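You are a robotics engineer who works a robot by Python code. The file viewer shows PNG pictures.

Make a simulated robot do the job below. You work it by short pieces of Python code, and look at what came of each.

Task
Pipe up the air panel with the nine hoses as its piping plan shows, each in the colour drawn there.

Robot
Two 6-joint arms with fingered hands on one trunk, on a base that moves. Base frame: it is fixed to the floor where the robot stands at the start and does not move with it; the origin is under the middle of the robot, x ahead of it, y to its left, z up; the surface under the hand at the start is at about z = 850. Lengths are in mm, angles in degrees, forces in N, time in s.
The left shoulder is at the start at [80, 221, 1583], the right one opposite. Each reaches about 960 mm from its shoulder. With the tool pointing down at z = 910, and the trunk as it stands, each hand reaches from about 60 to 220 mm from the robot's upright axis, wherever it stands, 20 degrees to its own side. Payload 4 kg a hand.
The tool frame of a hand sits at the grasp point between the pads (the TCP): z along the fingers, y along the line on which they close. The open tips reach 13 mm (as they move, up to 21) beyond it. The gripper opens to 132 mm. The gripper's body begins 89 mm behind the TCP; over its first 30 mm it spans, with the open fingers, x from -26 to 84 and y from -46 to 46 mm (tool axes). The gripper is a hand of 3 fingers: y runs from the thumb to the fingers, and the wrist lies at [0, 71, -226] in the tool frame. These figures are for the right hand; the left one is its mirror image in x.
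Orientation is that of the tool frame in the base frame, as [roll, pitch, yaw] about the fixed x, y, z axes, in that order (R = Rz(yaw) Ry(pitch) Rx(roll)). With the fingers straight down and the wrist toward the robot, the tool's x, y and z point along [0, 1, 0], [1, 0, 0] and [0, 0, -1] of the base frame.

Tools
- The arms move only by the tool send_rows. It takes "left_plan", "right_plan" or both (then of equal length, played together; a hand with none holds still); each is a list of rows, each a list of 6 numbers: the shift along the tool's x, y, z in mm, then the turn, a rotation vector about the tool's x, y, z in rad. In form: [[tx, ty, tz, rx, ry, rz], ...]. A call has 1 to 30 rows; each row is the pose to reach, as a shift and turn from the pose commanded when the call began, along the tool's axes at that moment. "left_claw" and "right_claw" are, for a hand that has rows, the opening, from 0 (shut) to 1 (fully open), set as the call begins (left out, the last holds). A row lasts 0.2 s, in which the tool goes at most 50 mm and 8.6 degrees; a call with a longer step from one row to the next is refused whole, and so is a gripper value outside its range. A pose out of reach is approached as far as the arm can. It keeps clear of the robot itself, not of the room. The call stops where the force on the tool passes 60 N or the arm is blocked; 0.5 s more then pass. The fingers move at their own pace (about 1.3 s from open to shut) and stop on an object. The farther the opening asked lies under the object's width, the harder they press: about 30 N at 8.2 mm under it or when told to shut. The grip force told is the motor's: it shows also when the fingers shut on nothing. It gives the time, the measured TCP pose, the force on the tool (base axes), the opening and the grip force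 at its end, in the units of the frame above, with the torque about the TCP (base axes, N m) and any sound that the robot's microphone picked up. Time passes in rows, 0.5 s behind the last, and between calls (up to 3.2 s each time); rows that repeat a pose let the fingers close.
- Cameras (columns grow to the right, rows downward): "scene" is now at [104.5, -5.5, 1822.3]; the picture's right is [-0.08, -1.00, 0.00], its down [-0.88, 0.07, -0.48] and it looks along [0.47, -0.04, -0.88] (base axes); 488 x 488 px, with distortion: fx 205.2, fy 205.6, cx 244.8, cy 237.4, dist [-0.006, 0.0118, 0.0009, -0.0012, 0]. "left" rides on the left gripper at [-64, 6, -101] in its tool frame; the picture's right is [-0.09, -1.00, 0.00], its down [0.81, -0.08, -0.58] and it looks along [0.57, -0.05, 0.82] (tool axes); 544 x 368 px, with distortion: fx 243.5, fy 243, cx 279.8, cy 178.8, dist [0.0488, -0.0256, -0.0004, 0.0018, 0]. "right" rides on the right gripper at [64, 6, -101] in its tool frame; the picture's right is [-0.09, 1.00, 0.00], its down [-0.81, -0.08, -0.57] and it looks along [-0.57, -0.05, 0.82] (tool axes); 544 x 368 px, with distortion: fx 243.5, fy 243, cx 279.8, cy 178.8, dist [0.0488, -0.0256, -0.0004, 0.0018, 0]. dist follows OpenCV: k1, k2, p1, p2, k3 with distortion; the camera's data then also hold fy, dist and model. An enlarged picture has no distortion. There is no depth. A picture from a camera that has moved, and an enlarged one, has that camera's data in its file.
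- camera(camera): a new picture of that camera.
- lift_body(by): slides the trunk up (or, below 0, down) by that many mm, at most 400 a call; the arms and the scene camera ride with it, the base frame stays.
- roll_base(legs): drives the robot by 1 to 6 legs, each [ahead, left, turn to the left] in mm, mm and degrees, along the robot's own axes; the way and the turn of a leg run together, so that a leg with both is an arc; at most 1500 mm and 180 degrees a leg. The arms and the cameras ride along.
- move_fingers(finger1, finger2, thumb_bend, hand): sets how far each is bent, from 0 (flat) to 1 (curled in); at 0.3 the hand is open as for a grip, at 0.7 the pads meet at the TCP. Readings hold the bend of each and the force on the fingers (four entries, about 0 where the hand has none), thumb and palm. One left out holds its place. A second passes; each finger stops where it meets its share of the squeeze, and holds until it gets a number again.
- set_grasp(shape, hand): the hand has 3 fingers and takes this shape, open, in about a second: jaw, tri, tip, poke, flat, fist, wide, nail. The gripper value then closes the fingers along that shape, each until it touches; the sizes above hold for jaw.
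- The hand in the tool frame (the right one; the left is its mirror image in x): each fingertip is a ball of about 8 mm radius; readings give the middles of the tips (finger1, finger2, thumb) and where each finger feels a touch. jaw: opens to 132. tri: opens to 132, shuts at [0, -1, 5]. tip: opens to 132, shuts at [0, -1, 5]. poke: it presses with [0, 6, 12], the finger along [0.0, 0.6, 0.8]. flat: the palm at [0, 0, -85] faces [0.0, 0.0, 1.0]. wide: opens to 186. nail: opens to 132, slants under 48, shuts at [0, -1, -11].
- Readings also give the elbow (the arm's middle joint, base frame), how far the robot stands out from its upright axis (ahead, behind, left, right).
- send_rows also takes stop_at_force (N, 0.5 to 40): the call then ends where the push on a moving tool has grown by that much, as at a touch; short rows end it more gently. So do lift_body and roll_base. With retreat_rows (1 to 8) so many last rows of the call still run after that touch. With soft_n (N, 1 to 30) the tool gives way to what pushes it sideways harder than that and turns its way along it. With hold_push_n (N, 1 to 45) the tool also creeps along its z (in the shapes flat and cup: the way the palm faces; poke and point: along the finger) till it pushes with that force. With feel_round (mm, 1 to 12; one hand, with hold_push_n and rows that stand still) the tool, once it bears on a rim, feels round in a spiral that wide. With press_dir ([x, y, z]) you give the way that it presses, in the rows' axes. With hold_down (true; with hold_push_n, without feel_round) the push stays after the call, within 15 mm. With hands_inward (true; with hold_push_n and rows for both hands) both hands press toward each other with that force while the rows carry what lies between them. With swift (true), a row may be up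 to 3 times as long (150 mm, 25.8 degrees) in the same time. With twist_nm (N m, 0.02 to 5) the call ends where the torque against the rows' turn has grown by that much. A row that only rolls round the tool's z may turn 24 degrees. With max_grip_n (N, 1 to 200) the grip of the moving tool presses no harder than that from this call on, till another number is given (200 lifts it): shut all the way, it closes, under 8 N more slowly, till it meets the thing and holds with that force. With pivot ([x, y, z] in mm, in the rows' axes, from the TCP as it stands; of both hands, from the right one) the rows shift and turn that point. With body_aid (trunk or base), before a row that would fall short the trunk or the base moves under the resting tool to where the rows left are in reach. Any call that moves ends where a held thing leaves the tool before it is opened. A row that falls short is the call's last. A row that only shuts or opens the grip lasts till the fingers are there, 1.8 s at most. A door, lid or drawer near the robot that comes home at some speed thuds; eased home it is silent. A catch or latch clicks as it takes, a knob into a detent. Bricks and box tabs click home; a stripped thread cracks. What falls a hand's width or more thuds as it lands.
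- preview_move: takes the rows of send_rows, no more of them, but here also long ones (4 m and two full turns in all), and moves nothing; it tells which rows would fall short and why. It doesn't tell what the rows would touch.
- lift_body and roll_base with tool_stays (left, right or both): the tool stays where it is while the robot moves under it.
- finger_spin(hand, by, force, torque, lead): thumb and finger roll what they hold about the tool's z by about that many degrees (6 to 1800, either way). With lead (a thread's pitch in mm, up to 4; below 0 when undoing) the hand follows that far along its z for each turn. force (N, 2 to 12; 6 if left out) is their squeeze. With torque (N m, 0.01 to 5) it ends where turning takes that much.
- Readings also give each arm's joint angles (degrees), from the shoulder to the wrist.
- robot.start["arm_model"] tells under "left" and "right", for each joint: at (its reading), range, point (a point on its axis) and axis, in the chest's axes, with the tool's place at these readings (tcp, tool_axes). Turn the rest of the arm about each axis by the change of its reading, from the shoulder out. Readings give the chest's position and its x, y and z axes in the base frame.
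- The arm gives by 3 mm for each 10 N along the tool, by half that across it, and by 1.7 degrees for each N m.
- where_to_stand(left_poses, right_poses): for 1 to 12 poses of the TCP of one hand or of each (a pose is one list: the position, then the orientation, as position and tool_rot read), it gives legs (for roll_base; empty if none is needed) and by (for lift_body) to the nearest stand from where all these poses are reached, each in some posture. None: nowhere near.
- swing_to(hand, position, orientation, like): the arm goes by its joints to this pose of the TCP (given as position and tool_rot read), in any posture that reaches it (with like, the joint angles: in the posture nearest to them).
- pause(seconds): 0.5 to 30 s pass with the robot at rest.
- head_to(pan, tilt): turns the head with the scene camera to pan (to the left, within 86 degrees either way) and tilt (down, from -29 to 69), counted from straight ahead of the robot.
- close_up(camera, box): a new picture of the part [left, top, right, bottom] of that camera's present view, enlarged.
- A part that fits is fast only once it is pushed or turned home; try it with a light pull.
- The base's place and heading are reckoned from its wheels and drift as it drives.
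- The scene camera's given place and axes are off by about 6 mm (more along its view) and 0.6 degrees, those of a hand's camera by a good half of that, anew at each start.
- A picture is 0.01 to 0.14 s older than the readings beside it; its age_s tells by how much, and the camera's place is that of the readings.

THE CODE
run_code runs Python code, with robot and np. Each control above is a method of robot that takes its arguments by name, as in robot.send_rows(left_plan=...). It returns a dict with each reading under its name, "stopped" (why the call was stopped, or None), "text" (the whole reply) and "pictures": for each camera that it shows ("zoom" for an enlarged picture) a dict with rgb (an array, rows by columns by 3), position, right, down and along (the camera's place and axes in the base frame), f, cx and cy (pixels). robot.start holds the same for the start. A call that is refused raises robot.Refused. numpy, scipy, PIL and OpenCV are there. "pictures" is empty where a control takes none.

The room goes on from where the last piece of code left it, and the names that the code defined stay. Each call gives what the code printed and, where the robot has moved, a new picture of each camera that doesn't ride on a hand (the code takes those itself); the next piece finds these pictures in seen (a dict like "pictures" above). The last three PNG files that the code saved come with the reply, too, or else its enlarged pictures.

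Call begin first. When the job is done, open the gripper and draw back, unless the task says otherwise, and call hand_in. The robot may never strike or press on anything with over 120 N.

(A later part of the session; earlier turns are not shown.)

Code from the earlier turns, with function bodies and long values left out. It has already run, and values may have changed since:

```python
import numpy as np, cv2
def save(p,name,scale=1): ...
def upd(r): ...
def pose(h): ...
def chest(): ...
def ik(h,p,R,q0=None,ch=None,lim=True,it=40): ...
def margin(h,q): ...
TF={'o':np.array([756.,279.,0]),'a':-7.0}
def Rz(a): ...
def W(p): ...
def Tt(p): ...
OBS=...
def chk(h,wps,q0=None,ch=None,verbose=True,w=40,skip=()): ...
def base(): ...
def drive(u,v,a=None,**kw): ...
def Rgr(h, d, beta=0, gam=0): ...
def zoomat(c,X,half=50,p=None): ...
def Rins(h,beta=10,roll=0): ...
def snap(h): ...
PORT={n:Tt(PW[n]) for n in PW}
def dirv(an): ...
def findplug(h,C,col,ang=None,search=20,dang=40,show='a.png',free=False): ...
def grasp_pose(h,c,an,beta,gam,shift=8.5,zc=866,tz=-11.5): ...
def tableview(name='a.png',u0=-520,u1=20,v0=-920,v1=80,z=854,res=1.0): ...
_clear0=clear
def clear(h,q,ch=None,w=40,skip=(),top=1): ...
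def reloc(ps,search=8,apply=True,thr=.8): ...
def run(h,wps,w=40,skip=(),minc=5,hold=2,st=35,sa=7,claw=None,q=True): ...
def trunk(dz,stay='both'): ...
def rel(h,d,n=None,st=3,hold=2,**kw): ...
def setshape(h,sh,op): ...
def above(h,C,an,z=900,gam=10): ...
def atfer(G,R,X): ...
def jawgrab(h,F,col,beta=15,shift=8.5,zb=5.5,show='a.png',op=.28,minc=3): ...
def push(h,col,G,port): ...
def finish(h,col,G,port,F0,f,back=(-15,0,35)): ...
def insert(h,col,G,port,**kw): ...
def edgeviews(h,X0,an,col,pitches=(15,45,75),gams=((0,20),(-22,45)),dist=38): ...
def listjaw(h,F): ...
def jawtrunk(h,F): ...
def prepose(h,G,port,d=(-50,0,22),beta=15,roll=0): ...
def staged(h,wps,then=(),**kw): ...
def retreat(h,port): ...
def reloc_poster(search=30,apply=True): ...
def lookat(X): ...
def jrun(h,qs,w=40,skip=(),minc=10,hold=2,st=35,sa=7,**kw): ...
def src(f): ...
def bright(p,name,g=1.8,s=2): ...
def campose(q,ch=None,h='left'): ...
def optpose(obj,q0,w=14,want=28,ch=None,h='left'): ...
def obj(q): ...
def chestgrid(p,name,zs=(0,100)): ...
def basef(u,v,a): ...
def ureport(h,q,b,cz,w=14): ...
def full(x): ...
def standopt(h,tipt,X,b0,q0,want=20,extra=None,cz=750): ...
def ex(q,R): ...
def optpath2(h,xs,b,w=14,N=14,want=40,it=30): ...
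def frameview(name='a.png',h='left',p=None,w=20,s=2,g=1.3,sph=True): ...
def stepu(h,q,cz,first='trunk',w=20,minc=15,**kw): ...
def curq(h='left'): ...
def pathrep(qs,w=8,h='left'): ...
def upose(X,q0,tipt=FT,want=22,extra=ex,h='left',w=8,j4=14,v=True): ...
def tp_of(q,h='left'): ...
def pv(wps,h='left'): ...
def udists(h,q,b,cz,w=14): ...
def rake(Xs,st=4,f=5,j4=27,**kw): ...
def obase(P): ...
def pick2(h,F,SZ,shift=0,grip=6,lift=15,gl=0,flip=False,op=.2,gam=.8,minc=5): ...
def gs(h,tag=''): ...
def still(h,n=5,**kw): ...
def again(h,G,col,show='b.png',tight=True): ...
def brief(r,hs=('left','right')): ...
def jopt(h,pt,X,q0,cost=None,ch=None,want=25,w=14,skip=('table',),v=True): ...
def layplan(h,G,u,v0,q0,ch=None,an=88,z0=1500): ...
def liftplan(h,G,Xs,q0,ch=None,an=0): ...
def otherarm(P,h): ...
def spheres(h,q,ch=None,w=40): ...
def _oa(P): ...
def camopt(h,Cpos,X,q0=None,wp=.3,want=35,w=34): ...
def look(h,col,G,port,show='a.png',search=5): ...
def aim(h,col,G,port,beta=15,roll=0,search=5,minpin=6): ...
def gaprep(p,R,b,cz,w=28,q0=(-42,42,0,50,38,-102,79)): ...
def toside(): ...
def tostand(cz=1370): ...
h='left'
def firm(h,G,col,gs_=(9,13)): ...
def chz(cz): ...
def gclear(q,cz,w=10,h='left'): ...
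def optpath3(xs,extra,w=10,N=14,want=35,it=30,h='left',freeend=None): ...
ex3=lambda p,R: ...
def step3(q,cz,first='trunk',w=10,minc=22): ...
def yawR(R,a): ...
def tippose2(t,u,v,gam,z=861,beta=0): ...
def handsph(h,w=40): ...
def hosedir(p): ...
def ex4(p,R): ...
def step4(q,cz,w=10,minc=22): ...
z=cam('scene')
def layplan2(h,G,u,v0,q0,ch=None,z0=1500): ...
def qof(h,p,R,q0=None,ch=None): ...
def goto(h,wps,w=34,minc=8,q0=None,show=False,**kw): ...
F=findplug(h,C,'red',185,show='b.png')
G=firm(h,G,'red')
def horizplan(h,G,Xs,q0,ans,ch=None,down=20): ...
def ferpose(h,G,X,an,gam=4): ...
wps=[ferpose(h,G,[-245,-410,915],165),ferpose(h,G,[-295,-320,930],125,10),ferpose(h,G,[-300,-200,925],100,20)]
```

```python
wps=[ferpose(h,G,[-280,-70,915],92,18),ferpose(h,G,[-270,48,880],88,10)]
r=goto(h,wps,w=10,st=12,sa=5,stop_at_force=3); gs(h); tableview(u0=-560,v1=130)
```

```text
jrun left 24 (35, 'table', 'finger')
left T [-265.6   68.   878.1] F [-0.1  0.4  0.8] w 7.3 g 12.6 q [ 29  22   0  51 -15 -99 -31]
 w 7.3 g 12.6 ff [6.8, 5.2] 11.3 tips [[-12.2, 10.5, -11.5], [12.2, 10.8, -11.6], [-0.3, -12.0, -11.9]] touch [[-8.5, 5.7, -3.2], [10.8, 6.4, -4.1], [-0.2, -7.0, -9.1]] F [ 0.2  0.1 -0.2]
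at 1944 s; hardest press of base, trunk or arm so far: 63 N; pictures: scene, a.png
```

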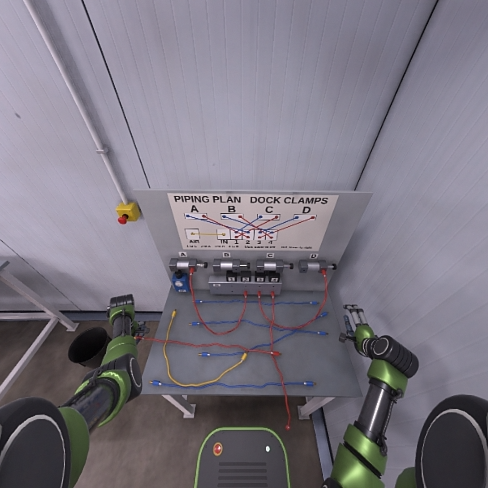

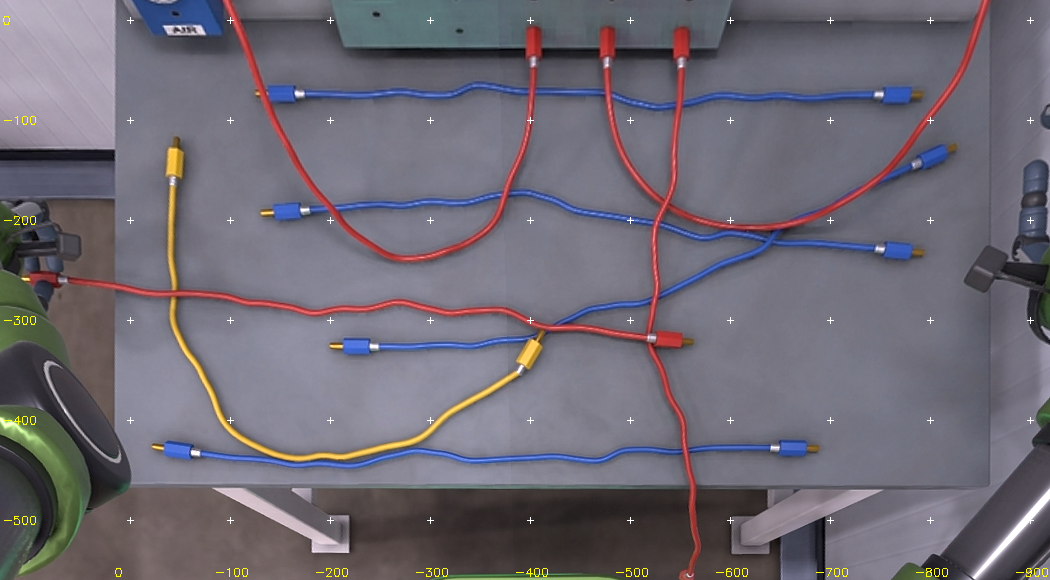

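```python
def toedge(h,G,u,col,v=50,an=88):
    run(h,[ferpose(h,G,[u,v,855],an,8)],w=10,skip=('table',),st=8); still(h,6,**{h+'_claw':.35},max_grip_n=30); rel(h,[0,0,35],st=8); upd(robot.pause(seconds=.6))
    F=edgeviews(h,W([u,v+18,838]),an,col); listjaw(h,F); return F
F=toedge(h,G,-270,'red',v=52)
```

```text
free plug [-268.1   69.5  833. ] an 86.0 pitch 25.7 n 186 49 med 0.06 tri [0.43, 0.43] offs [array([-0.3, -0.1,  0.4])]
[ 1.   0.2 -0. ] [-0.1  0.4  0.9] [None, (28, -17), (41, -17), (46, -17)]
[ 0.5 -0.1 -0.8] [0.8 0.2 0.5] [(22, 30), (17, 30), (4, 30), (-9, 30)]
[-0.4 -0.1 -0.9] [ 0.9 -0.2 -0.4] [None, None, None, (-24, 17)]
[-0.9  0.3 -0.2] [ 0.1 -0.4 -0.9] [None, None, None, None]
at 1957 s; hardest press of base, trunk or arm so far: 63 N; pictures: scene, a.png
```

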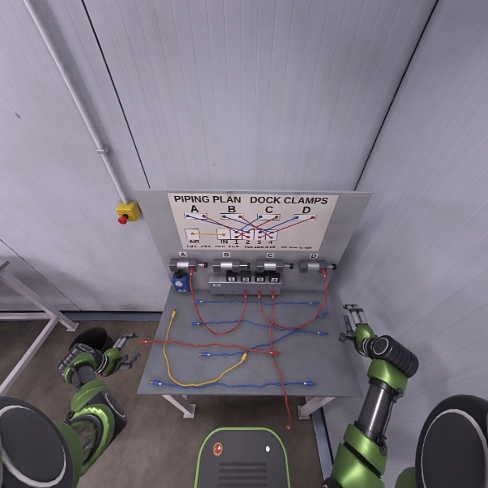

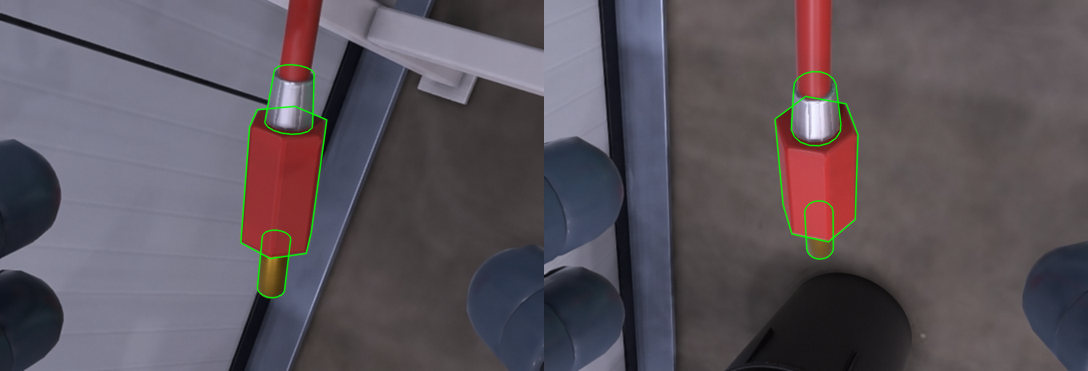

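```python
print(Tt(F['c']),F['an'],F['pitch'],chest()[0])
jawtrunk(h,F); G=jawgrab(h,F,'red',zb=4.9)
```

```text
[-268.1   69.5  833. ] 86.01691315222095 25.682881445292523 [ -69.6  -13.4 1581.4]
refit d [-0.3  0.5  0.5] n 83 med 0.05
w 8.6 g 30.0 [[-12.3, 11.2, 5.1], [11.8, 12.6, 4.9], [0.4, -11.4, 3.6]] [13.0, 15.3, 0.0, 0.0, 30.0, 0.0]
inhand c [7.7 0.8 6. ] beta 14.8 yaw -2.8 roll 34 n 51 17 med 0.06 sd [0.8 0.5 0.4 1.7 0.3 0.6]
at 1964 s; hardest press of base, trunk or arm so far: 63 N; pictures: scene, a.png
```

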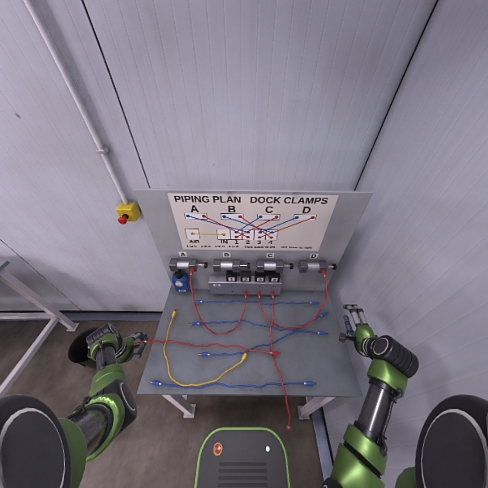

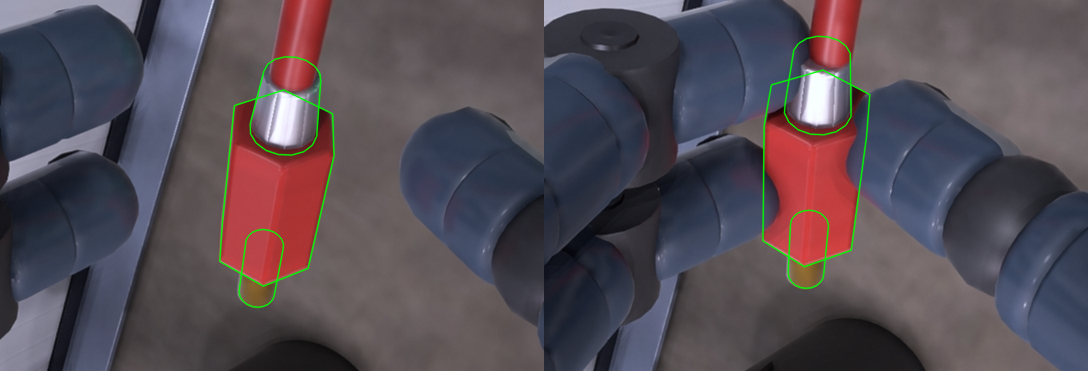

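```python
tp,tR=pose(h); run(h,[(tp+[0,0,70],tR)],w=14,st=15)
trunk(1582-chest()[0][2])
qs=liftplan(h,G,[(-270,-40,1000),(-280,-200,1190),(-295,-360,1350)],curq(h)); print(np.round(qs))
jrun(h,qs,w=14); gs(h); tableview(u0=-560,v1=130);
```

```text
q [ 28.  -1.   0. 100.  -7. -90. -83.] pt [-270.  -40. 1000.] z [0.45, -0.38, -0.81] x [0.8, 0.57, 0.18] (168, 'apron', 'finger')
q [  13.   -6.    0.  134.    5. -107.  -76.] pt [-280. -200. 1190.] z [0.53, -0.58, -0.62] x [0.84, 0.42, 0.33] (226, 'cyl', 'tip')
q [   4.   -0.    0.  139.   43. -107.  -54.] pt [-295. -360. 1350.] z [0.37, -0.93, -0.07] x [0.92, 0.35, 0.21] (265, 'arm', 'up')
[[  28.   -1.    0.  100.   -7.  -90.  -83.]
 [  13.   -6.    0.  134.    5. -107.  -76.]
 [   4.   -0.    0.  139.   43. -107.  -54.]]
jrun left 25 (61, 'table', 'finger')
left T [-281.3 -353.7 1353.3] F [ 1.7 -0.4  0.5] w 8.6 g 29.8 q [   4    0    0  140   43 -108  -54]
 w 8.6 g 29.8 ff [11.8, 15.4] 30.0 tips [[-12.3, 11.2, 5.1], [11.8, 12.6, 4.9], [0.4, -11.4, 3.6]] touch [[-11.6, 4.4, 4.4], [11.1, 7.7, 4.6], [0.1, -6.3, 2.2]] F [-0.3 -0.8  0.4]
at 1975 s; hardest press of base, trunk or arm so far: 63 N; pictures: scene, a.png
```

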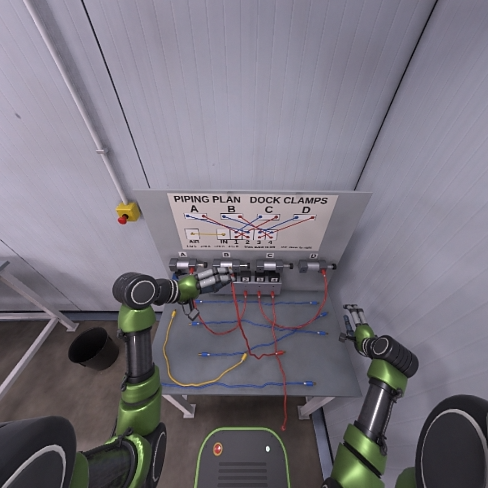

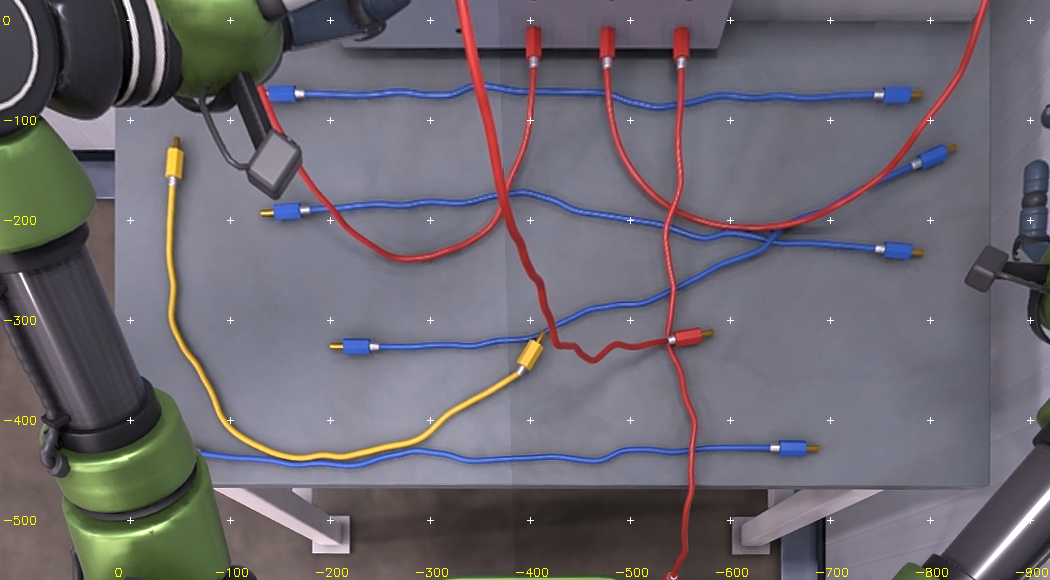

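```python
qs=liftplan(h,G,[(-305,-450,1440),(-310,-510,1530)],curq(h)); print(np.round(qs))
jrun(h,qs,w=14); gs(h); tableview(u0=-560,v1=130);
```

```text
q [  -9.   10.    0.  139.   49. -107.  -37.] pt [-305. -450. 1440.] z [0.24, -0.97, 0.08] x [0.96, 0.25, 0.13] (265, 'arm', 'up')
q [ -19.   22.    0.  139.   47. -107.  -25.] pt [-310. -510. 1530.] z [0.22, -0.96, 0.18] x [0.96, 0.25, 0.14] (250, 'arm', 'cam')
[[  -9.   10.    0.  139.   49. -107.  -37.]
 [ -19.   22.    0.  139.   47. -107.  -25.]]
jrun left 8 (250, 'arm', 'cam')
left T [-296.5 -504.9 1528. ] F [-0.3 -0.4 -0.5] w 8.6 g 30.1 q [ -18   21    0  140   47 -106  -25]
 w 8.6 g 30.1 ff [10.7, 15.6] 30.7 tips [[-11.8, 9.9, 5.1], [11.8, 12.6, 4.9], [0.4, -11.4, 3.6]] touch [[-11.0, 5.1, 3.6], [11.3, 7.8, 5.9], [-0.3, -5.4, 3.2]] F [-0.  -0.1 -0.3]
at 1980 s; hardest press of base, trunk or arm so far: 63 N; pictures: scene, a.png
```

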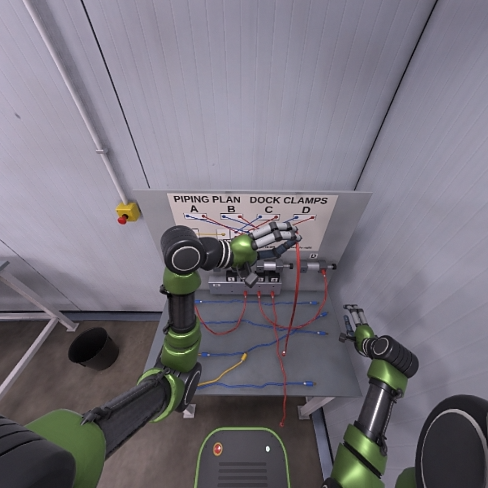

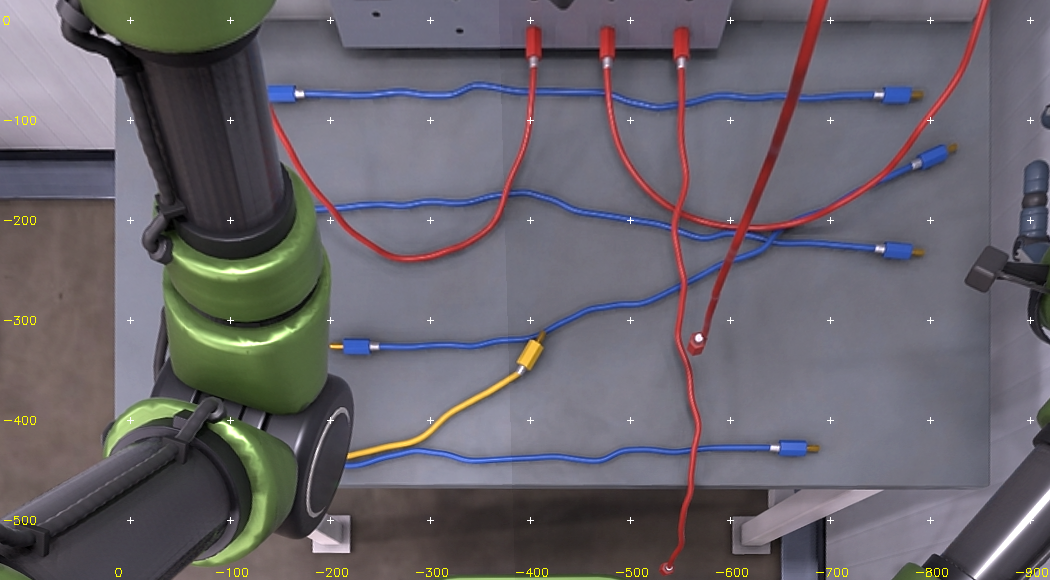

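```python
drive(-950,-400,tool_stays='right'); gs(h)
vt=-335
qs=liftplan(h,G,[(-520,-420,1500),(-525,vt,1400),(-525,vt,1250),(-525,vt,1020)],curq(h)); print(np.round(qs))
jrun(h,qs,w=14); gs(h); tableview(u0=-660,v1=130);
```

```text
base [-943.4 -400.6    0.1] None [710.0, 290.0, 310.0, 442.0]
 w 8.6 g 30.2 ff [10.5, 15.6] 30.7 tips [[-11.8, 9.9, 5.1], [11.8, 12.6, 4.9], [0.4, -11.4, 3.6]] touch [[-10.6, 5.0, 4.7], [10.7, 7.7, 5.1], [-0.1, -5.6, 2.6]] F [ 0.1  0.5 -0.7]
q [  -1.   14.    0.  139.   68. -107.  -34.] pt [-520. -420. 1500.] z [0.13, -0.96, 0.25] x [0.98, 0.15, 0.09] (281, 'arm', 'up')
q [  15.   -4.    0.  139.   67. -107.  -47.] pt [-525. -335. 1400.] z [0.31, -0.93, 0.21] x [0.95, 0.32, 0.01] (281, 'arm', 'up')
q [   6.  -13.    0.  139.   32. -107.  -56.] pt [-525. -335. 1250.] z [0.44, -0.86, -0.27] x [0.9, 0.44, 0.07] (245, 'body', 'elbow')
q [-11. -15.   0. 115.   1. -90. -56.] pt [-525. -335. 1020.] z [0.37, -0.63, -0.69] x [0.91, 0.39, 0.14] (201, 'apron', 'finger')
[[  -1.   14.    0.  139.   68. -107.  -34.]
 [  15.   -4.    0.  139.   67. -107.  -47.]
 [   6.  -13.    0.  139.   32. -107.  -56.]
 [ -11.  -15.    0.  115.    1.  -90.  -56.]]
jrun left 20 (157, 'table', 'finger')
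left T [-512.6 -327.3 1021.6] F [-0.4  0.7 -0.3] w 8.6 g 29.9 q [-11 -15   0 114   1 -89 -57]
 w 8.6 g 29.9 ff [11.3, 15.8] 30.4 tips [[-11.8, 9.9, 5.1], [11.8, 12.6, 4.9], [0.4, -11.4, 3.6]] touch [[-10.9, 5.4, 4.3], [10.7, 8.3, 4.5], [-0.3, -6.3, 3.2]] F [ 0.1  0.  -1.2]
at 1997 s; hardest press of base, trunk or arm so far: 63 N; pictures: scene, a.png
```

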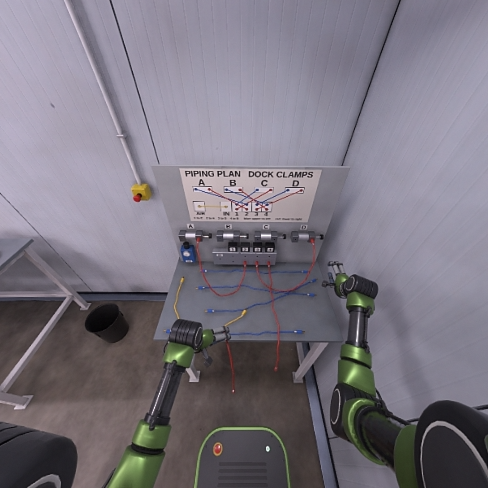

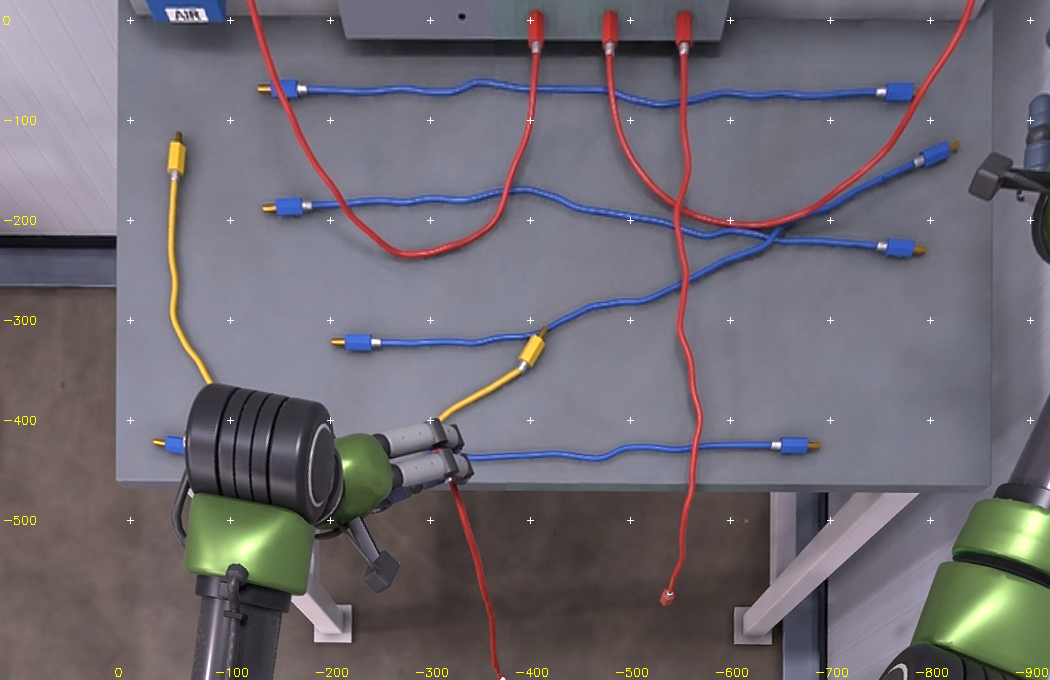

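```python
qs=liftplan(h,G,[(-420,vt,985),(-330,vt,985)],curq(h)); jrun(h,qs,w=14); gs(h)
drive(-745,-400,tool_stays='both'); lookat([0,-400,1100]); reloc_poster()
G=again(h,G,'red'); tableview(u0=-660,v1=130);
```

```text
q [-12.  -2.   0.  96.  -7. -81. -55.] pt [-420. -335.  985.] z [0.44, -0.55, -0.71] x [0.89, 0.38, 0.26] (150, 'apron', 'finger')
q [-10.  11.   0.  80.  -8. -76. -55.] pt [-330. -335.  985.] z [0.47, -0.53, -0.71] x [0.88, 0.38, 0.3] (151, 'apron', 'finger')
jrun left 7 (113, 'table', 'finger')
left T [-316.4 -329.7  988.1] F [ 0.1  0.  -0.2] w 8.6 g 29.3 q [-11  11   0  80  -8 -76 -55]
 w 8.6 g 29.3 ff [11.6, 15.8] 30.4 tips [[-11.8, 9.9, 5.1], [11.8, 12.6, 4.9], [0.4, -11.4, 3.6]] touch [[-10.9, 5.8, 4.0], [11.4, 7.8, 4.8], [-0.1, -6.0, 3.0]] F [-0.1 -0.4 -0.8]
base [-742.2 -399.9   -0. ] None [511.0, 290.0, 311.0, 445.0]
poster n 14 shift [0.64, -3.38, -0.32] med 0.09
inhand c [7.9 0.8 5.8] beta 14.4 yaw -1.7 roll 38 n 49 med 0.05
at 2014 s; hardest press of base, trunk or arm so far: 63 N; pictures: scene, b.png, a.png
```

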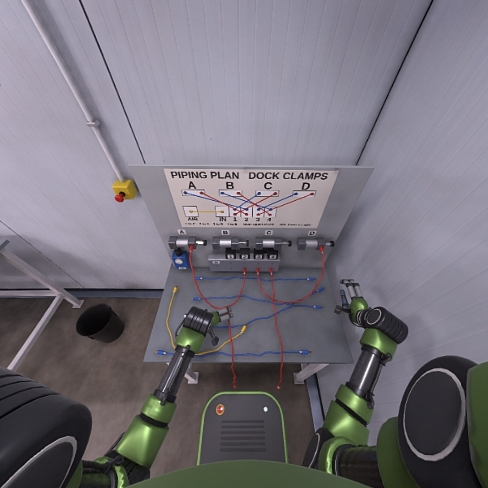

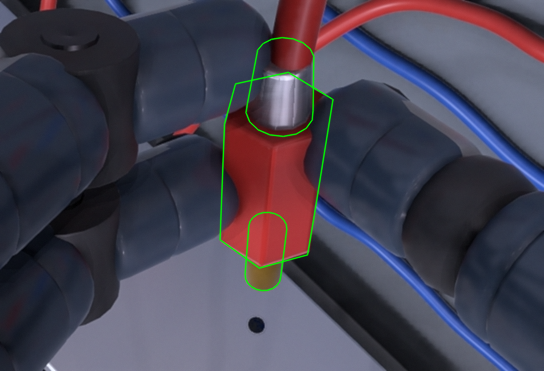

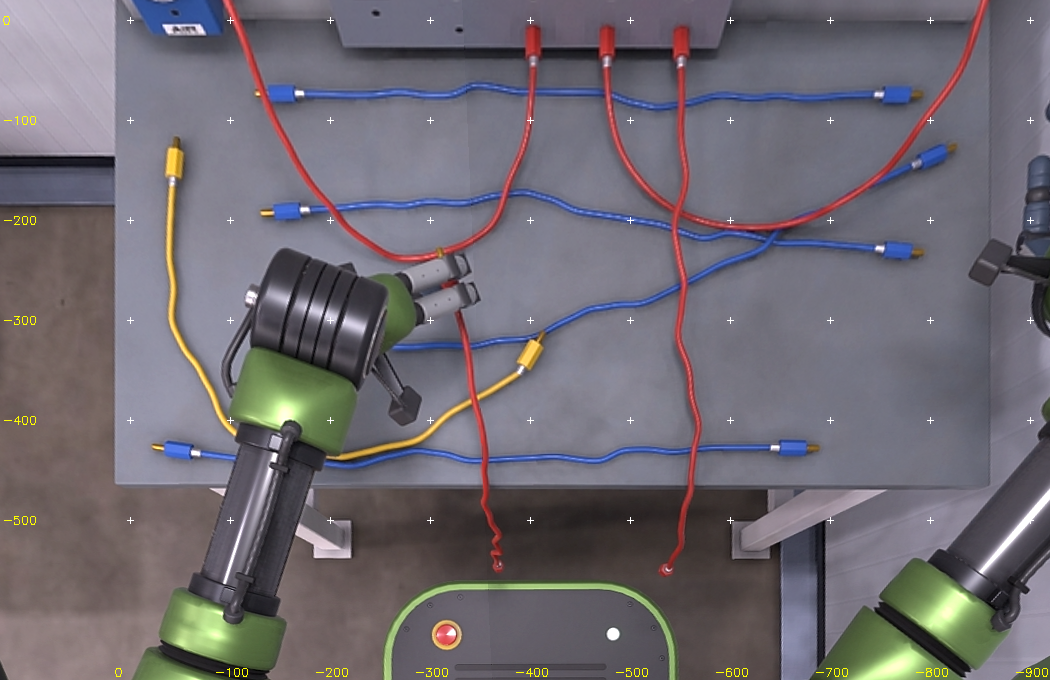

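```python
port='L1'; col='red'; RO=0; v=PORT[port][1]
pp=prepose(h,G,port,roll=RO); fin=prepose(h,G,port,(18,0,0),roll=RO)
staged(h,[(W([-200,v,985]),Rins(h,30,RO)),pp],then=[fin],w=14,st=22,hold=3); reloc([snap(h)])
G=aim(h,col,G,port,roll=RO)
```

```text
staged [1507. 1507. 1507.] [15, 15, 12]
reloc ['U1', 'L1', 'U3'] shift [-1.1 -0.6 -0.1] rms 0.15
inhand c [8.7 0.8 7.3] beta 14.4 yaw -2.5 roll 35 n 50 17 med 0.07 sd [0.8 0.6 0.3 1.9 0.3 0.6]
  tip-port [-11.7  -1.4  -1.3] dir [ 0.7 -0.2] hole (array([ 0. , -1.1,  1. ]), np.float64(3.66), 60, 0.03)
inhand c [8.6 0.8 7.3] beta 14.4 yaw -2.5 roll 35 n 50 17 med 0.06 sd [0.8 0.7 0.1 1.9 0.3 0.6]
  tip-port [-7.6 -0.8 -1.2] dir [ 0.1 -0.4] hole (array([0. , 0.2, 0.4]), np.float64(3.67), 50, 0.03)
err [7.6 1.  1.6]
at 2027 s; hardest press of base, trunk or arm so far: 63 N; pictures: scene, a.png
```

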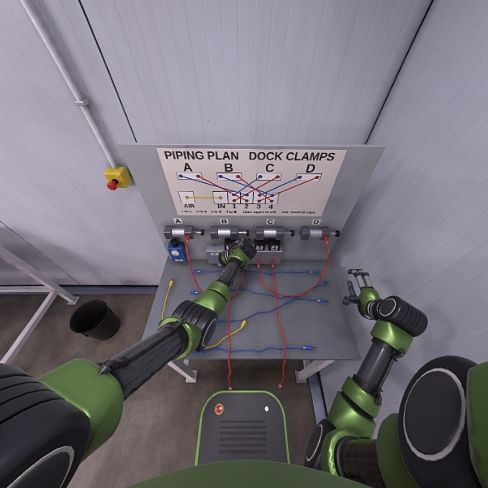

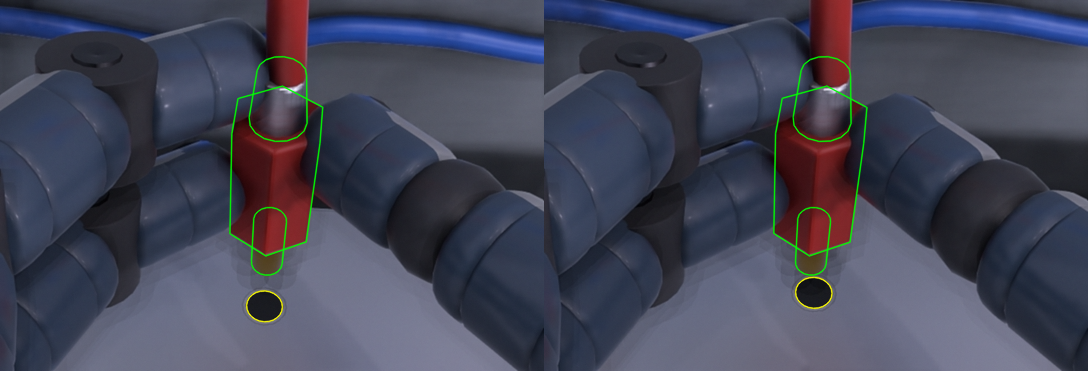

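```python
insert(h,col,G,port)
```

```text
push 1.8:-2,-0,1 5.5:-1,-1,-1 5.4:-3,-1,-1 7.1:-5,-1,-0 9.6:-4,-1,-1 11.4:-7,-1,-1 10.5:-10,-1,0 13.2:-14,-1,1 16.5:-12,-1,1 ['heard: snap']
 pull [-2.1  3.3] depth 15.3 ['hardest press of base, trunk or arm so far: 63 N', 'stops so far: 1']
 seated L1 [-12.1   0.3   0.9] n 67
at 2048 s; hardest press of base, trunk or arm so far: 63 N; pictures: scene, b.png
```

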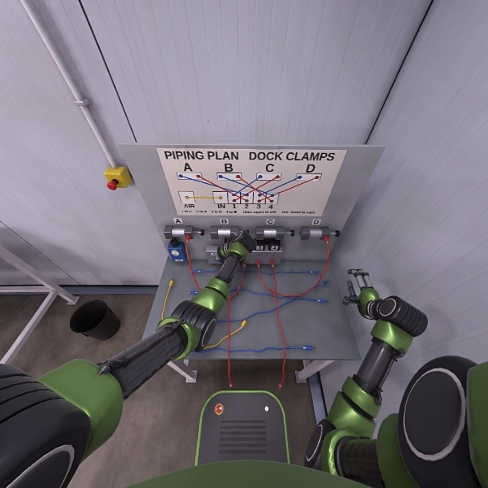

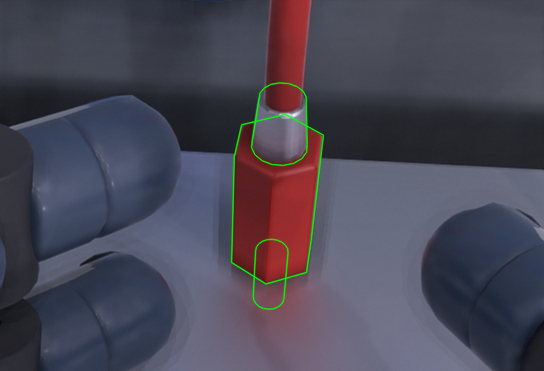

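```python
retreat(h,port); tableview(u0=-560,v1=130); 
z=zoomat('scene',W([0,-400,1300]),330); save(z,'b.png',1.6); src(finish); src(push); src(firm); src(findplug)
```

```text
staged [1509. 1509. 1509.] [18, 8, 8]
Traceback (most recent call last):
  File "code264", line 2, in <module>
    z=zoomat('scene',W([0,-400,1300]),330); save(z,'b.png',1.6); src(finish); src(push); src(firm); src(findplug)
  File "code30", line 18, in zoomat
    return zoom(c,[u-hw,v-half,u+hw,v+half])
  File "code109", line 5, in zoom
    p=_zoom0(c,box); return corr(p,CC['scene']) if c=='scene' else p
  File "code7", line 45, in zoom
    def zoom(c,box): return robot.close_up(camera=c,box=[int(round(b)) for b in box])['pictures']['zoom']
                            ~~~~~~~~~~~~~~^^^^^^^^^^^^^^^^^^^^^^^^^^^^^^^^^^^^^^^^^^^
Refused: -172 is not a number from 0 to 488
at 2056 s; hardest press of base, trunk or arm so far: 63 N; pictures: scene, a.png
```

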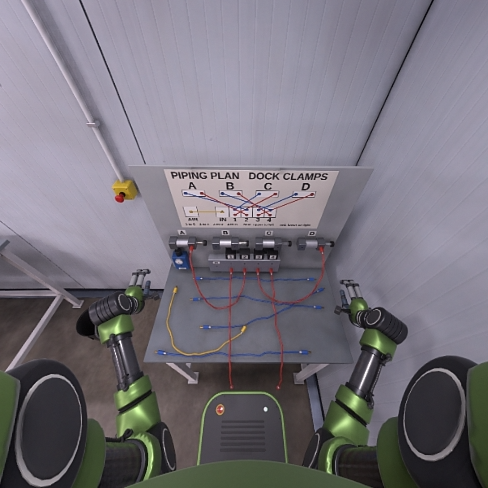

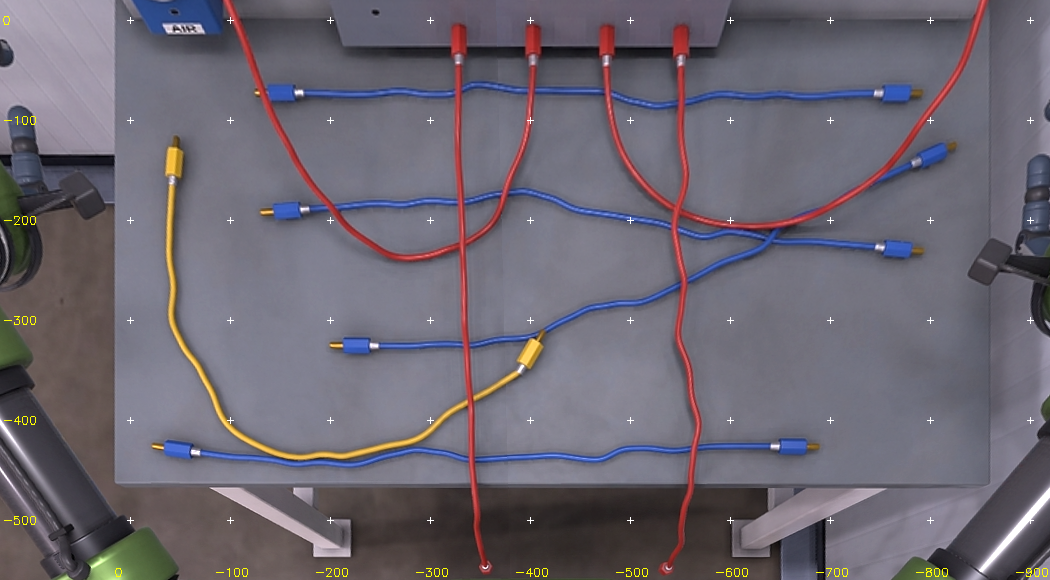

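```python
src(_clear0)
c,Cc=chest()
for gam in (0,10,20,30,40):
  for beta in (0,15,30):
    gp,gR=grasp_pose('left',[-73,-150],90,beta,gam,shift=0,zc=866)
    try:
        q=qof('left',gp,gR); 
        print(gam,beta,np.round(q),clear('left',q,w=26,skip=('table',),top=3), 'wrist',Tt(gp+gR@np.array([0,71,-226])).round())
    except Exception as e: print(gam,beta,e)
```

```text
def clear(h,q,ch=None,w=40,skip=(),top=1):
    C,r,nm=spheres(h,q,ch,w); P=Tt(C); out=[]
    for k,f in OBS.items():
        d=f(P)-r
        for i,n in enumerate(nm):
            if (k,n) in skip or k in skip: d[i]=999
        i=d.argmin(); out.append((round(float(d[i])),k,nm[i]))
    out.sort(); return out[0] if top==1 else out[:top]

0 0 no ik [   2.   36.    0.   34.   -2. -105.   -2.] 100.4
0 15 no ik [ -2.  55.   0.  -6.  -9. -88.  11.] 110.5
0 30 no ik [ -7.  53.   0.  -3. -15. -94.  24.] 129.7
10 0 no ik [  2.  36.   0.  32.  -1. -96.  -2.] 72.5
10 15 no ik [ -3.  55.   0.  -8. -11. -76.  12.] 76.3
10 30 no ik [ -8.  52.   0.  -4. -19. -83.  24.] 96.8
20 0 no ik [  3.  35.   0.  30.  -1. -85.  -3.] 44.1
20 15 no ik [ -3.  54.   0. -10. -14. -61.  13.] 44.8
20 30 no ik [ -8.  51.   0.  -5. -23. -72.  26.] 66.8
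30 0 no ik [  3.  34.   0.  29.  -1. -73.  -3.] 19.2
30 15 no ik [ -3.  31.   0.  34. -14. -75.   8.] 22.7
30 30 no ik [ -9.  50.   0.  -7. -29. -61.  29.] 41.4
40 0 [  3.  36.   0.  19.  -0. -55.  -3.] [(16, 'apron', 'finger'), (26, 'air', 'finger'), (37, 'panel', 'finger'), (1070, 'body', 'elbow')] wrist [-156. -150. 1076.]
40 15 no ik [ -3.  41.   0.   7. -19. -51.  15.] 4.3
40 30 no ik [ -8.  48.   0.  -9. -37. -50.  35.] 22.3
at 2056 s; hardest press of base, trunk or arm so far: 63 N; pictures: none, as the robot has not moved
```

```python
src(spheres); print(OBS.keys())
for cz in (1480,1430):
 for gam in (0,5,10,20):
    beta=0
    gp,gR=grasp_pose('left',[-73,-150],90,beta,gam,shift=0,zc=866); ch=chz(cz)
    try:
        q=qof('left',gp,gR,ch=ch); 
        print(cz,gam,beta,np.round(q),clear('left',q,ch,w=26,skip=('table','apron'),top=3), 'wrist',Tt(gp+gR@np.array([0,71,-226])).round())
    except Exception as e: print(cz,gam,beta,e)
```

```text
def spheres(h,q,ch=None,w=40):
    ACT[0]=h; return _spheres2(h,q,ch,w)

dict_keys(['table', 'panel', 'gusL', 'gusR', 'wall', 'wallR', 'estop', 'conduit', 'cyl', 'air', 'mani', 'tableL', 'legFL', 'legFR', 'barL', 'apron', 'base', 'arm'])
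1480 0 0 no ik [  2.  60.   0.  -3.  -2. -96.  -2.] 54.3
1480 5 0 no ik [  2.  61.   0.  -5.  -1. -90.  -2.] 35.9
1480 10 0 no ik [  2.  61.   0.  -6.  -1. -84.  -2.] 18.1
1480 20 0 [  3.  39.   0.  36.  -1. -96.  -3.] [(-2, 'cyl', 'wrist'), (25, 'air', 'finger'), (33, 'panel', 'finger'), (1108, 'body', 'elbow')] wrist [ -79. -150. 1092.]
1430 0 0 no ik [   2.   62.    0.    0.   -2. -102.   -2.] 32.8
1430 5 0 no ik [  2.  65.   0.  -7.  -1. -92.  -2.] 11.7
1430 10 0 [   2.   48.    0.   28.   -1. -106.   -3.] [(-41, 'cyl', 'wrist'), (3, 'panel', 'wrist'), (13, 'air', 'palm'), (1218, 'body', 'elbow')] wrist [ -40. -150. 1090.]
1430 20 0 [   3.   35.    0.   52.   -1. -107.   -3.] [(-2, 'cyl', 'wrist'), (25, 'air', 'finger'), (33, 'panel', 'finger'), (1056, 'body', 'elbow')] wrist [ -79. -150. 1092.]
at 2056 s; hardest press of base, trunk or arm so far: 63 N; pictures: none, as the robot has not moved
```

```python
h='left'; c,Cc=chest(); print(Tt(c),base())
for du in (0,-60,-120):
  for cz in (1582,1500):
    ch=(np.r_[c[:2]+(Rz(TF['a'])@np.array([du,0,0]))[:2],cz],Cc)
    for C in([-428,-45],[-390,60]):
        gp,gR=grasp_pose('left',C,85,0,3,shift=0,zc=866)
        try: q=qof('left',gp,gR,ch=ch); q2=qof('left',gp+[0,0,50],gR,ch=ch); print(du,cz,C,np.round(q),np.round(q2))
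        except Exception as e: print(du,cz,C,e)
```

```text
[-745.6 -400.3 1582.3] [-741.9 -400.7    0.3]
0 1582 [-428, -45] no ik [  23.   -8.    0.   92.  -19. -117.  -32.] 0.0
0 1582 [-390, 60] [  35.    8.    0.   65.  -23. -103.  -39.] [  35.    6.    0.   77.  -25. -111.  -43.]
0 1500 [-428, -45] no ik [  23.   -8.    0.   98.  -20. -122.  -34.] 0.0
0 1500 [-390, 60] no ik [  35.    5.    0.   84.  -26. -116.  -46.] 0.0
-60 1582 [-428, -45] no ik [  20.    1.    0.   83.  -17. -117.  -28.] 0.0
-60 1582 [-390, 60] [  30.   18.    0.   52.  -21. -101.  -34.] [  30.   14.    0.   66.  -22. -111.  -38.]
-60 1500 [-428, -45] no ik [  20.    0.    0.   89.  -18. -123.  -30.] 0.1
-60 1500 [-390, 60] no ik [  30.   13.    0.   73.  -23. -116.  -40.] 0.0
-120 1582 [-428, -45] no ik [  17.   10.    0.   71.  -15. -116.  -25.] 0.0
-120 1582 [-390, 60] [ 27.  33.   0.  27. -19. -92. -27.] [  27.   25.    0.   50.  -20. -107.  -33.]
-120 1500 [-428, -45] no ik [  17.    9.    0.   78.  -16. -122.  -26.] 0.0
-120 1500 [-390, 60] no ik [  27.   23.    0.   59.  -20. -113.  -35.] 0.0
at 2056 s; hardest press of base, trunk or arm so far: 63 N; pictures: none, as the robot has not moved
```

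```python
print(robot.start['arm_model']['left']['joints'][5]['range'] if 'joints' in robot.start['arm_model']['left'] else '')
for du,dv in ((-150,0),(-180,0),(-210,0),(-240,0),(-150,-30),(-180,-30)):
  for cz in (1582,):
    ch=(np.r_[c[:2]+(Rz(TF['a'])@np.array([du,dv,0]))[:2],cz],Cc)
    for C in([-428,-45],[-390,60]):
        gp,gR=grasp_pose('left',C,85,0,3,shift=0,zc=866)
        q,e=ik('left',gp,gR,q0=curq('left'),ch=ch,lim=False); q2,e2=ik('left',gp+[0,0,30],gR,q0=curq('left'),ch=ch,lim=False)
        print(du,dv,cz,C,np.round(q),round(e,1),np.round(q2),round(e2,1),round(margin('left',q),1))
```

```text
-150 0 1582 [-428, -45] [  16.   21.    0.   48.  -13. -103.  -20.] 0.0 [  16.   18.    0.   58.  -13. -110.  -22.] 0.0 11.8
-150 0 1582 [-390, 60] [ 25.  48.   0.  -1. -18. -80. -22.] 19.7 [ 25.  39.   0.  21. -18. -93. -26.] 0.0 -3.1
-180 0 1582 [-428, -45] [ 15.  28.   0.  35. -12. -98. -18.] 0.1 [  15.   24.    0.   48.  -12. -107.  -20.] 0.0 16.5
-180 0 1582 [-390, 60] [ 24.  32.   0.  34. -17. -97. -26.] 34.7 [ 24.  54.   0.  -8. -17. -79. -21.] 18.3 18.1
-210 0 1582 [-428, -45] [ 14.  46.   0.   1. -11. -83. -14.] 6.8 [  14.   32.    0.   34.  -12. -102.  -18.] 0.1 -0.6
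-210 0 1582 [-390, 60] [ 23.  34.   0.  33. -16. -98. -26.] 54.7 [ 23.  56.   0. -10. -16. -78. -20.] 36.4 16.7
-240 0 1582 [-428, -45] [ 13.  40.   0.  17. -11. -92. -15.] 34.8 [ 13.  50.   0.  -1. -11. -85. -14.] 8.5 15.3
-240 0 1582 [-390, 60] [ 22.  36.   0.  31. -15. -99. -25.] 76.2 [ 22.  40.   0.  26. -15. -99. -25.] 61.8 15.8
-150 -30 1582 [-428, -45] [  19.   23.    0.   44.  -15. -101.  -23.] 0.0 [  19.   19.    0.   55.  -15. -108.  -25.] 0.0 13.8
-150 -30 1582 [-390, 60] [ 28.  47.   0.   2. -19. -81. -25.] 30.9 [ 28.  50.   0.  -0. -19. -82. -25.] 8.0 -0.4
-180 -30 1582 [-428, -45] [ 18.  32.   0.  29. -14. -95. -20.] 0.0 [  18.   26.    0.   45.  -14. -105.  -23.] 0.0 19.6
-180 -30 1582 [-390, 60] [ 27.  33.   0.  34. -18. -96. -29.] 43.0 [ 27.  55.   0.  -9. -18. -78. -23.] 27.3 18.8
at 2056 s; hardest press of base, trunk or arm so far: 63 N; pictures: none, as the robot has not moved
```

```python
h='left'; col='blue'; C=[-428,-47]; an=85
drive(-897,-400,tool_stays='right'); lookat([0,-400,1100]); reloc_poster()
setshape(h,'nail',.25)
goto(h,[above(h,[-420,-20],an,z=990,gam=20),above(h,C,an,z=905,gam=5)],show=True)
F=findplug(h,C,col,an); F['col']=col
```

```text
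base [-893.4 -401.1    0.1] None [667.0, 290.0, 418.0, 444.0]
poster n 14 shift [4.07, -0.47, -0.01] med 0.09
Traceback (most recent call last):
  File "code270", line 4, in <module>
    goto(h,[above(h,[-420,-20],an,z=990,gam=20),above(h,C,an,z=905,gam=5)],show=True)
    ~~~~^^^^^^^^^^^^^^^^^^^^^^^^^^^^^^^^^^^^^^^^^^^^^^^^^^^^^^^^^^^^^^^^^^^^^^^^^^^^^
  File "code249", line 7, in goto
    for x in wps: q=qof(h,*x,q0=q) if isinstance(x,tuple) else np.array(x,float); qs.append(q)
                    ~~~^^^^^^^^^^^
  File "code249", line 3, in qof
    if e>1 or margin(h,q)<2: raise RuntimeError('no ik %s %.1f'%(np.round(q),e))
                             ^^^^^^^^^^^^^^^^^^^^^^^^^^^^^^^^^^^^^^^^^^^^^^^^^^^
RuntimeError: no ik [  22.    6.    0.   93.  -10. -116.  -30.] 0.0
at 2064 s; hardest press of base, trunk or arm so far: 63 N; pictures: scene, 1699_zoom.png, 1701_zoom.png
```

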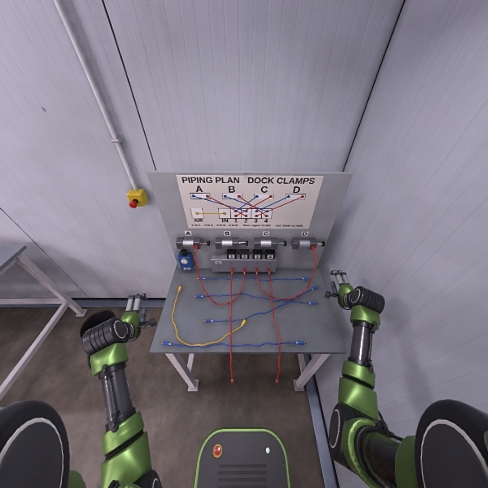

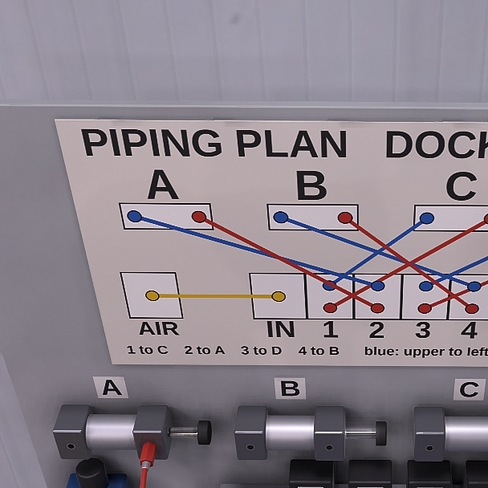

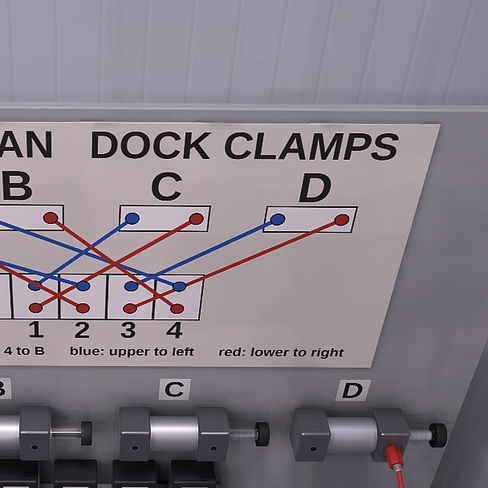

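```python
goto(h,[above(h,[-420,-20],an,z=985,gam=32),above(h,C,an,z=905,gam=6)],show=True)
F=findplug(h,C,col,an); F['col']=col
```

```text
Traceback (most recent call last):
  File "code271", line 1, in <module>
    goto(h,[above(h,[-420,-20],an,z=985,gam=32),above(h,C,an,z=905,gam=6)],show=True)
    ~~~~^^^^^^^^^^^^^^^^^^^^^^^^^^^^^^^^^^^^^^^^^^^^^^^^^^^^^^^^^^^^^^^^^^^^^^^^^^^^^
  File "code249", line 7, in goto
    for x in wps: q=qof(h,*x,q0=q) if isinstance(x,tuple) else np.array(x,float); qs.append(q)
                    ~~~^^^^^^^^^^^
  File "code249", line 3, in qof
    if e>1 or margin(h,q)<2: raise RuntimeError('no ik %s %.1f'%(np.round(q),e))
                             ^^^^^^^^^^^^^^^^^^^^^^^^^^^^^^^^^^^^^^^^^^^^^^^^^^^
RuntimeError: no ik [  16.   13.    0.   68.  -13. -113.  -23.] 0.0
at 2064 s; hardest press of base, trunk or arm so far: 63 N; pictures: none, as the robot has not moved
```

```python
goto(h,[above(h,[-420,-20],an,z=985,gam=32),above(h,C,an,z=902,gam=11)],show=True)
F=findplug(h,C,col,an); F['col']=col
gp,gR=grasp_pose(h,F['T'],F['an'],0,.8,shift=0,zc=866)
for dz in(0,15,30): print(ik(h,gp+[0,0,dz],gR,q0=curq(h),lim=False))
```

```text
[  26.   -1.    0.   98.   -4. -105.  -32.] [[-392.0, -21.0, 1074.0], [-405.0, -20.0, 1025.0]]
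[  17.   10.    0.   73.  -11. -109.  -23.] [[-424.0, -28.0, 955.0], [-427.0, -38.0, 927.0]]
jrun left 10 (51, 'table', 'finger')
left T [-428.4  -46.3  903.1] F [-0.1  0.3 -0.6] w 32.8 g 0.0 q [  17   10    0   73  -11 -109  -24]
plug blue coarse 0.75 [-429.6  -49.8  856.7] rpy [-0.4  0.9 81.4] n 108 34 med 0.03
(array([  14.4,   21.8,    0. ,   45.1,  -14.7, -103.5,  -21.7]), 0.025996905490440037)
(array([  14.4,   20.1,    0. ,   50.7,  -15. , -107.2,  -22.7]), 0.00806585220871416)
(array([  14.4,   18.7,    0. ,   55.6,  -15.3, -110.5,  -23.7]), 0.0029642597856625475)
at 2067 s; hardest press of base, trunk or arm so far: 63 N; pictures: scene, a.png
```

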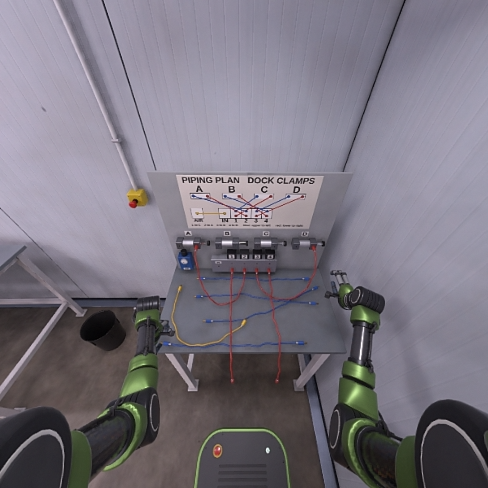

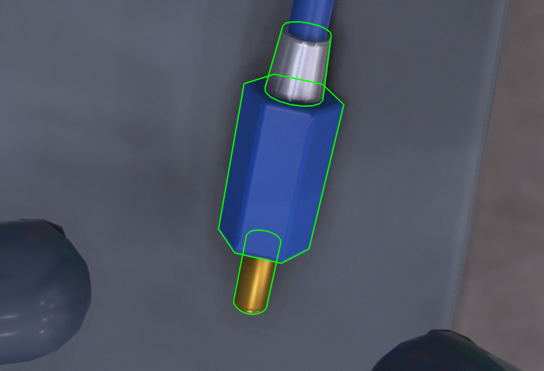

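```python
G=pick2(h,F,850,shift=0,minc=8); G=firm(h,G,col)
```

```text
down: tips z [860.7 860.8 861.6] mid err [-0.  -0.3]
shut w 12.6 g 4.9 ff [2.2, 2.3] 4.4 tips [[-11.8, 13.6, -11.2], [12.2, 13.9, -10.8], [0.5, -13.2, -12.7]] touch [[-12.3, 9.4, -8.6], [12.0, 8.9, -8.4], [-0.1, -7.5, -9.7]] F [-0.3  0.1  2.9]
lift w 9.0 g 6.3 ff [2.0, 2.0] 3.8 tips [[-12.7, 12.7, -11.2], [12.4, 12.5, -11.4], [-0.1, -12.6, -12.1]] touch [[-11.1, 8.0, -5.6], [9.9, 6.4, -6.1], [0.7, -5.7, -8.7]] F [-0.2  0.1 -0.4]
inhand c [ 0.1 -0.1 -3.8] beta 0.8 yaw -0.3 roll 59 n 58 26 med 0.03 sd [0.4 0.1 0.6 2.1 0.6 0.2]
g9 w 7.8 g 8.4 ff [4.1, 3.3] 7.1 tips [[-12.7, 12.7, -11.2], [12.4, 12.5, -11.4], [0.3, -10.7, -11.9]] touch [[-9.9, 7.6, -4.3], [10.0, 7.5, -4.0], [0.0, -6.0, -8.1]] F [-0.  -0.  -0.2]
g13 w 6.8 g 13.4 ff [5.6, 5.5] 10.6 tips [[-11.6, 13.5, -10.2], [12.2, 12.5, -10.3], [0.3, -10.7, -11.9]] touch [[-10.5, 6.4, -4.3], [9.4, 6.9, -3.5], [-0.1, -4.5, -9.2]] F [-0.2 -0.1 -0.3]
inhand c [ 0.2 -0.3 -3.3] beta 0.2 yaw -0.0 roll 3 n 56 med 0.04
wait w 7.1 g 12.8 ff [6.1, 6.2] 11.9 tips [[-11.9, 13.1, -11.3], [11.9, 12.4, -10.6], [0.3, -10.7, -11.9]] touch [[-9.9, 7.2, -3.9], [10.4, 7.0, -4.2], [0.5, -5.5, -8.8]] F [-0.   0.  -0.2]
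inhand c [ 0.3 -0.7 -3.4] beta 0.1 yaw 0.1 roll 60 n 56 med 0.03
at 2084 s; hardest press of base, trunk or arm so far: 63 N; pictures: scene, b.png, a.png
```

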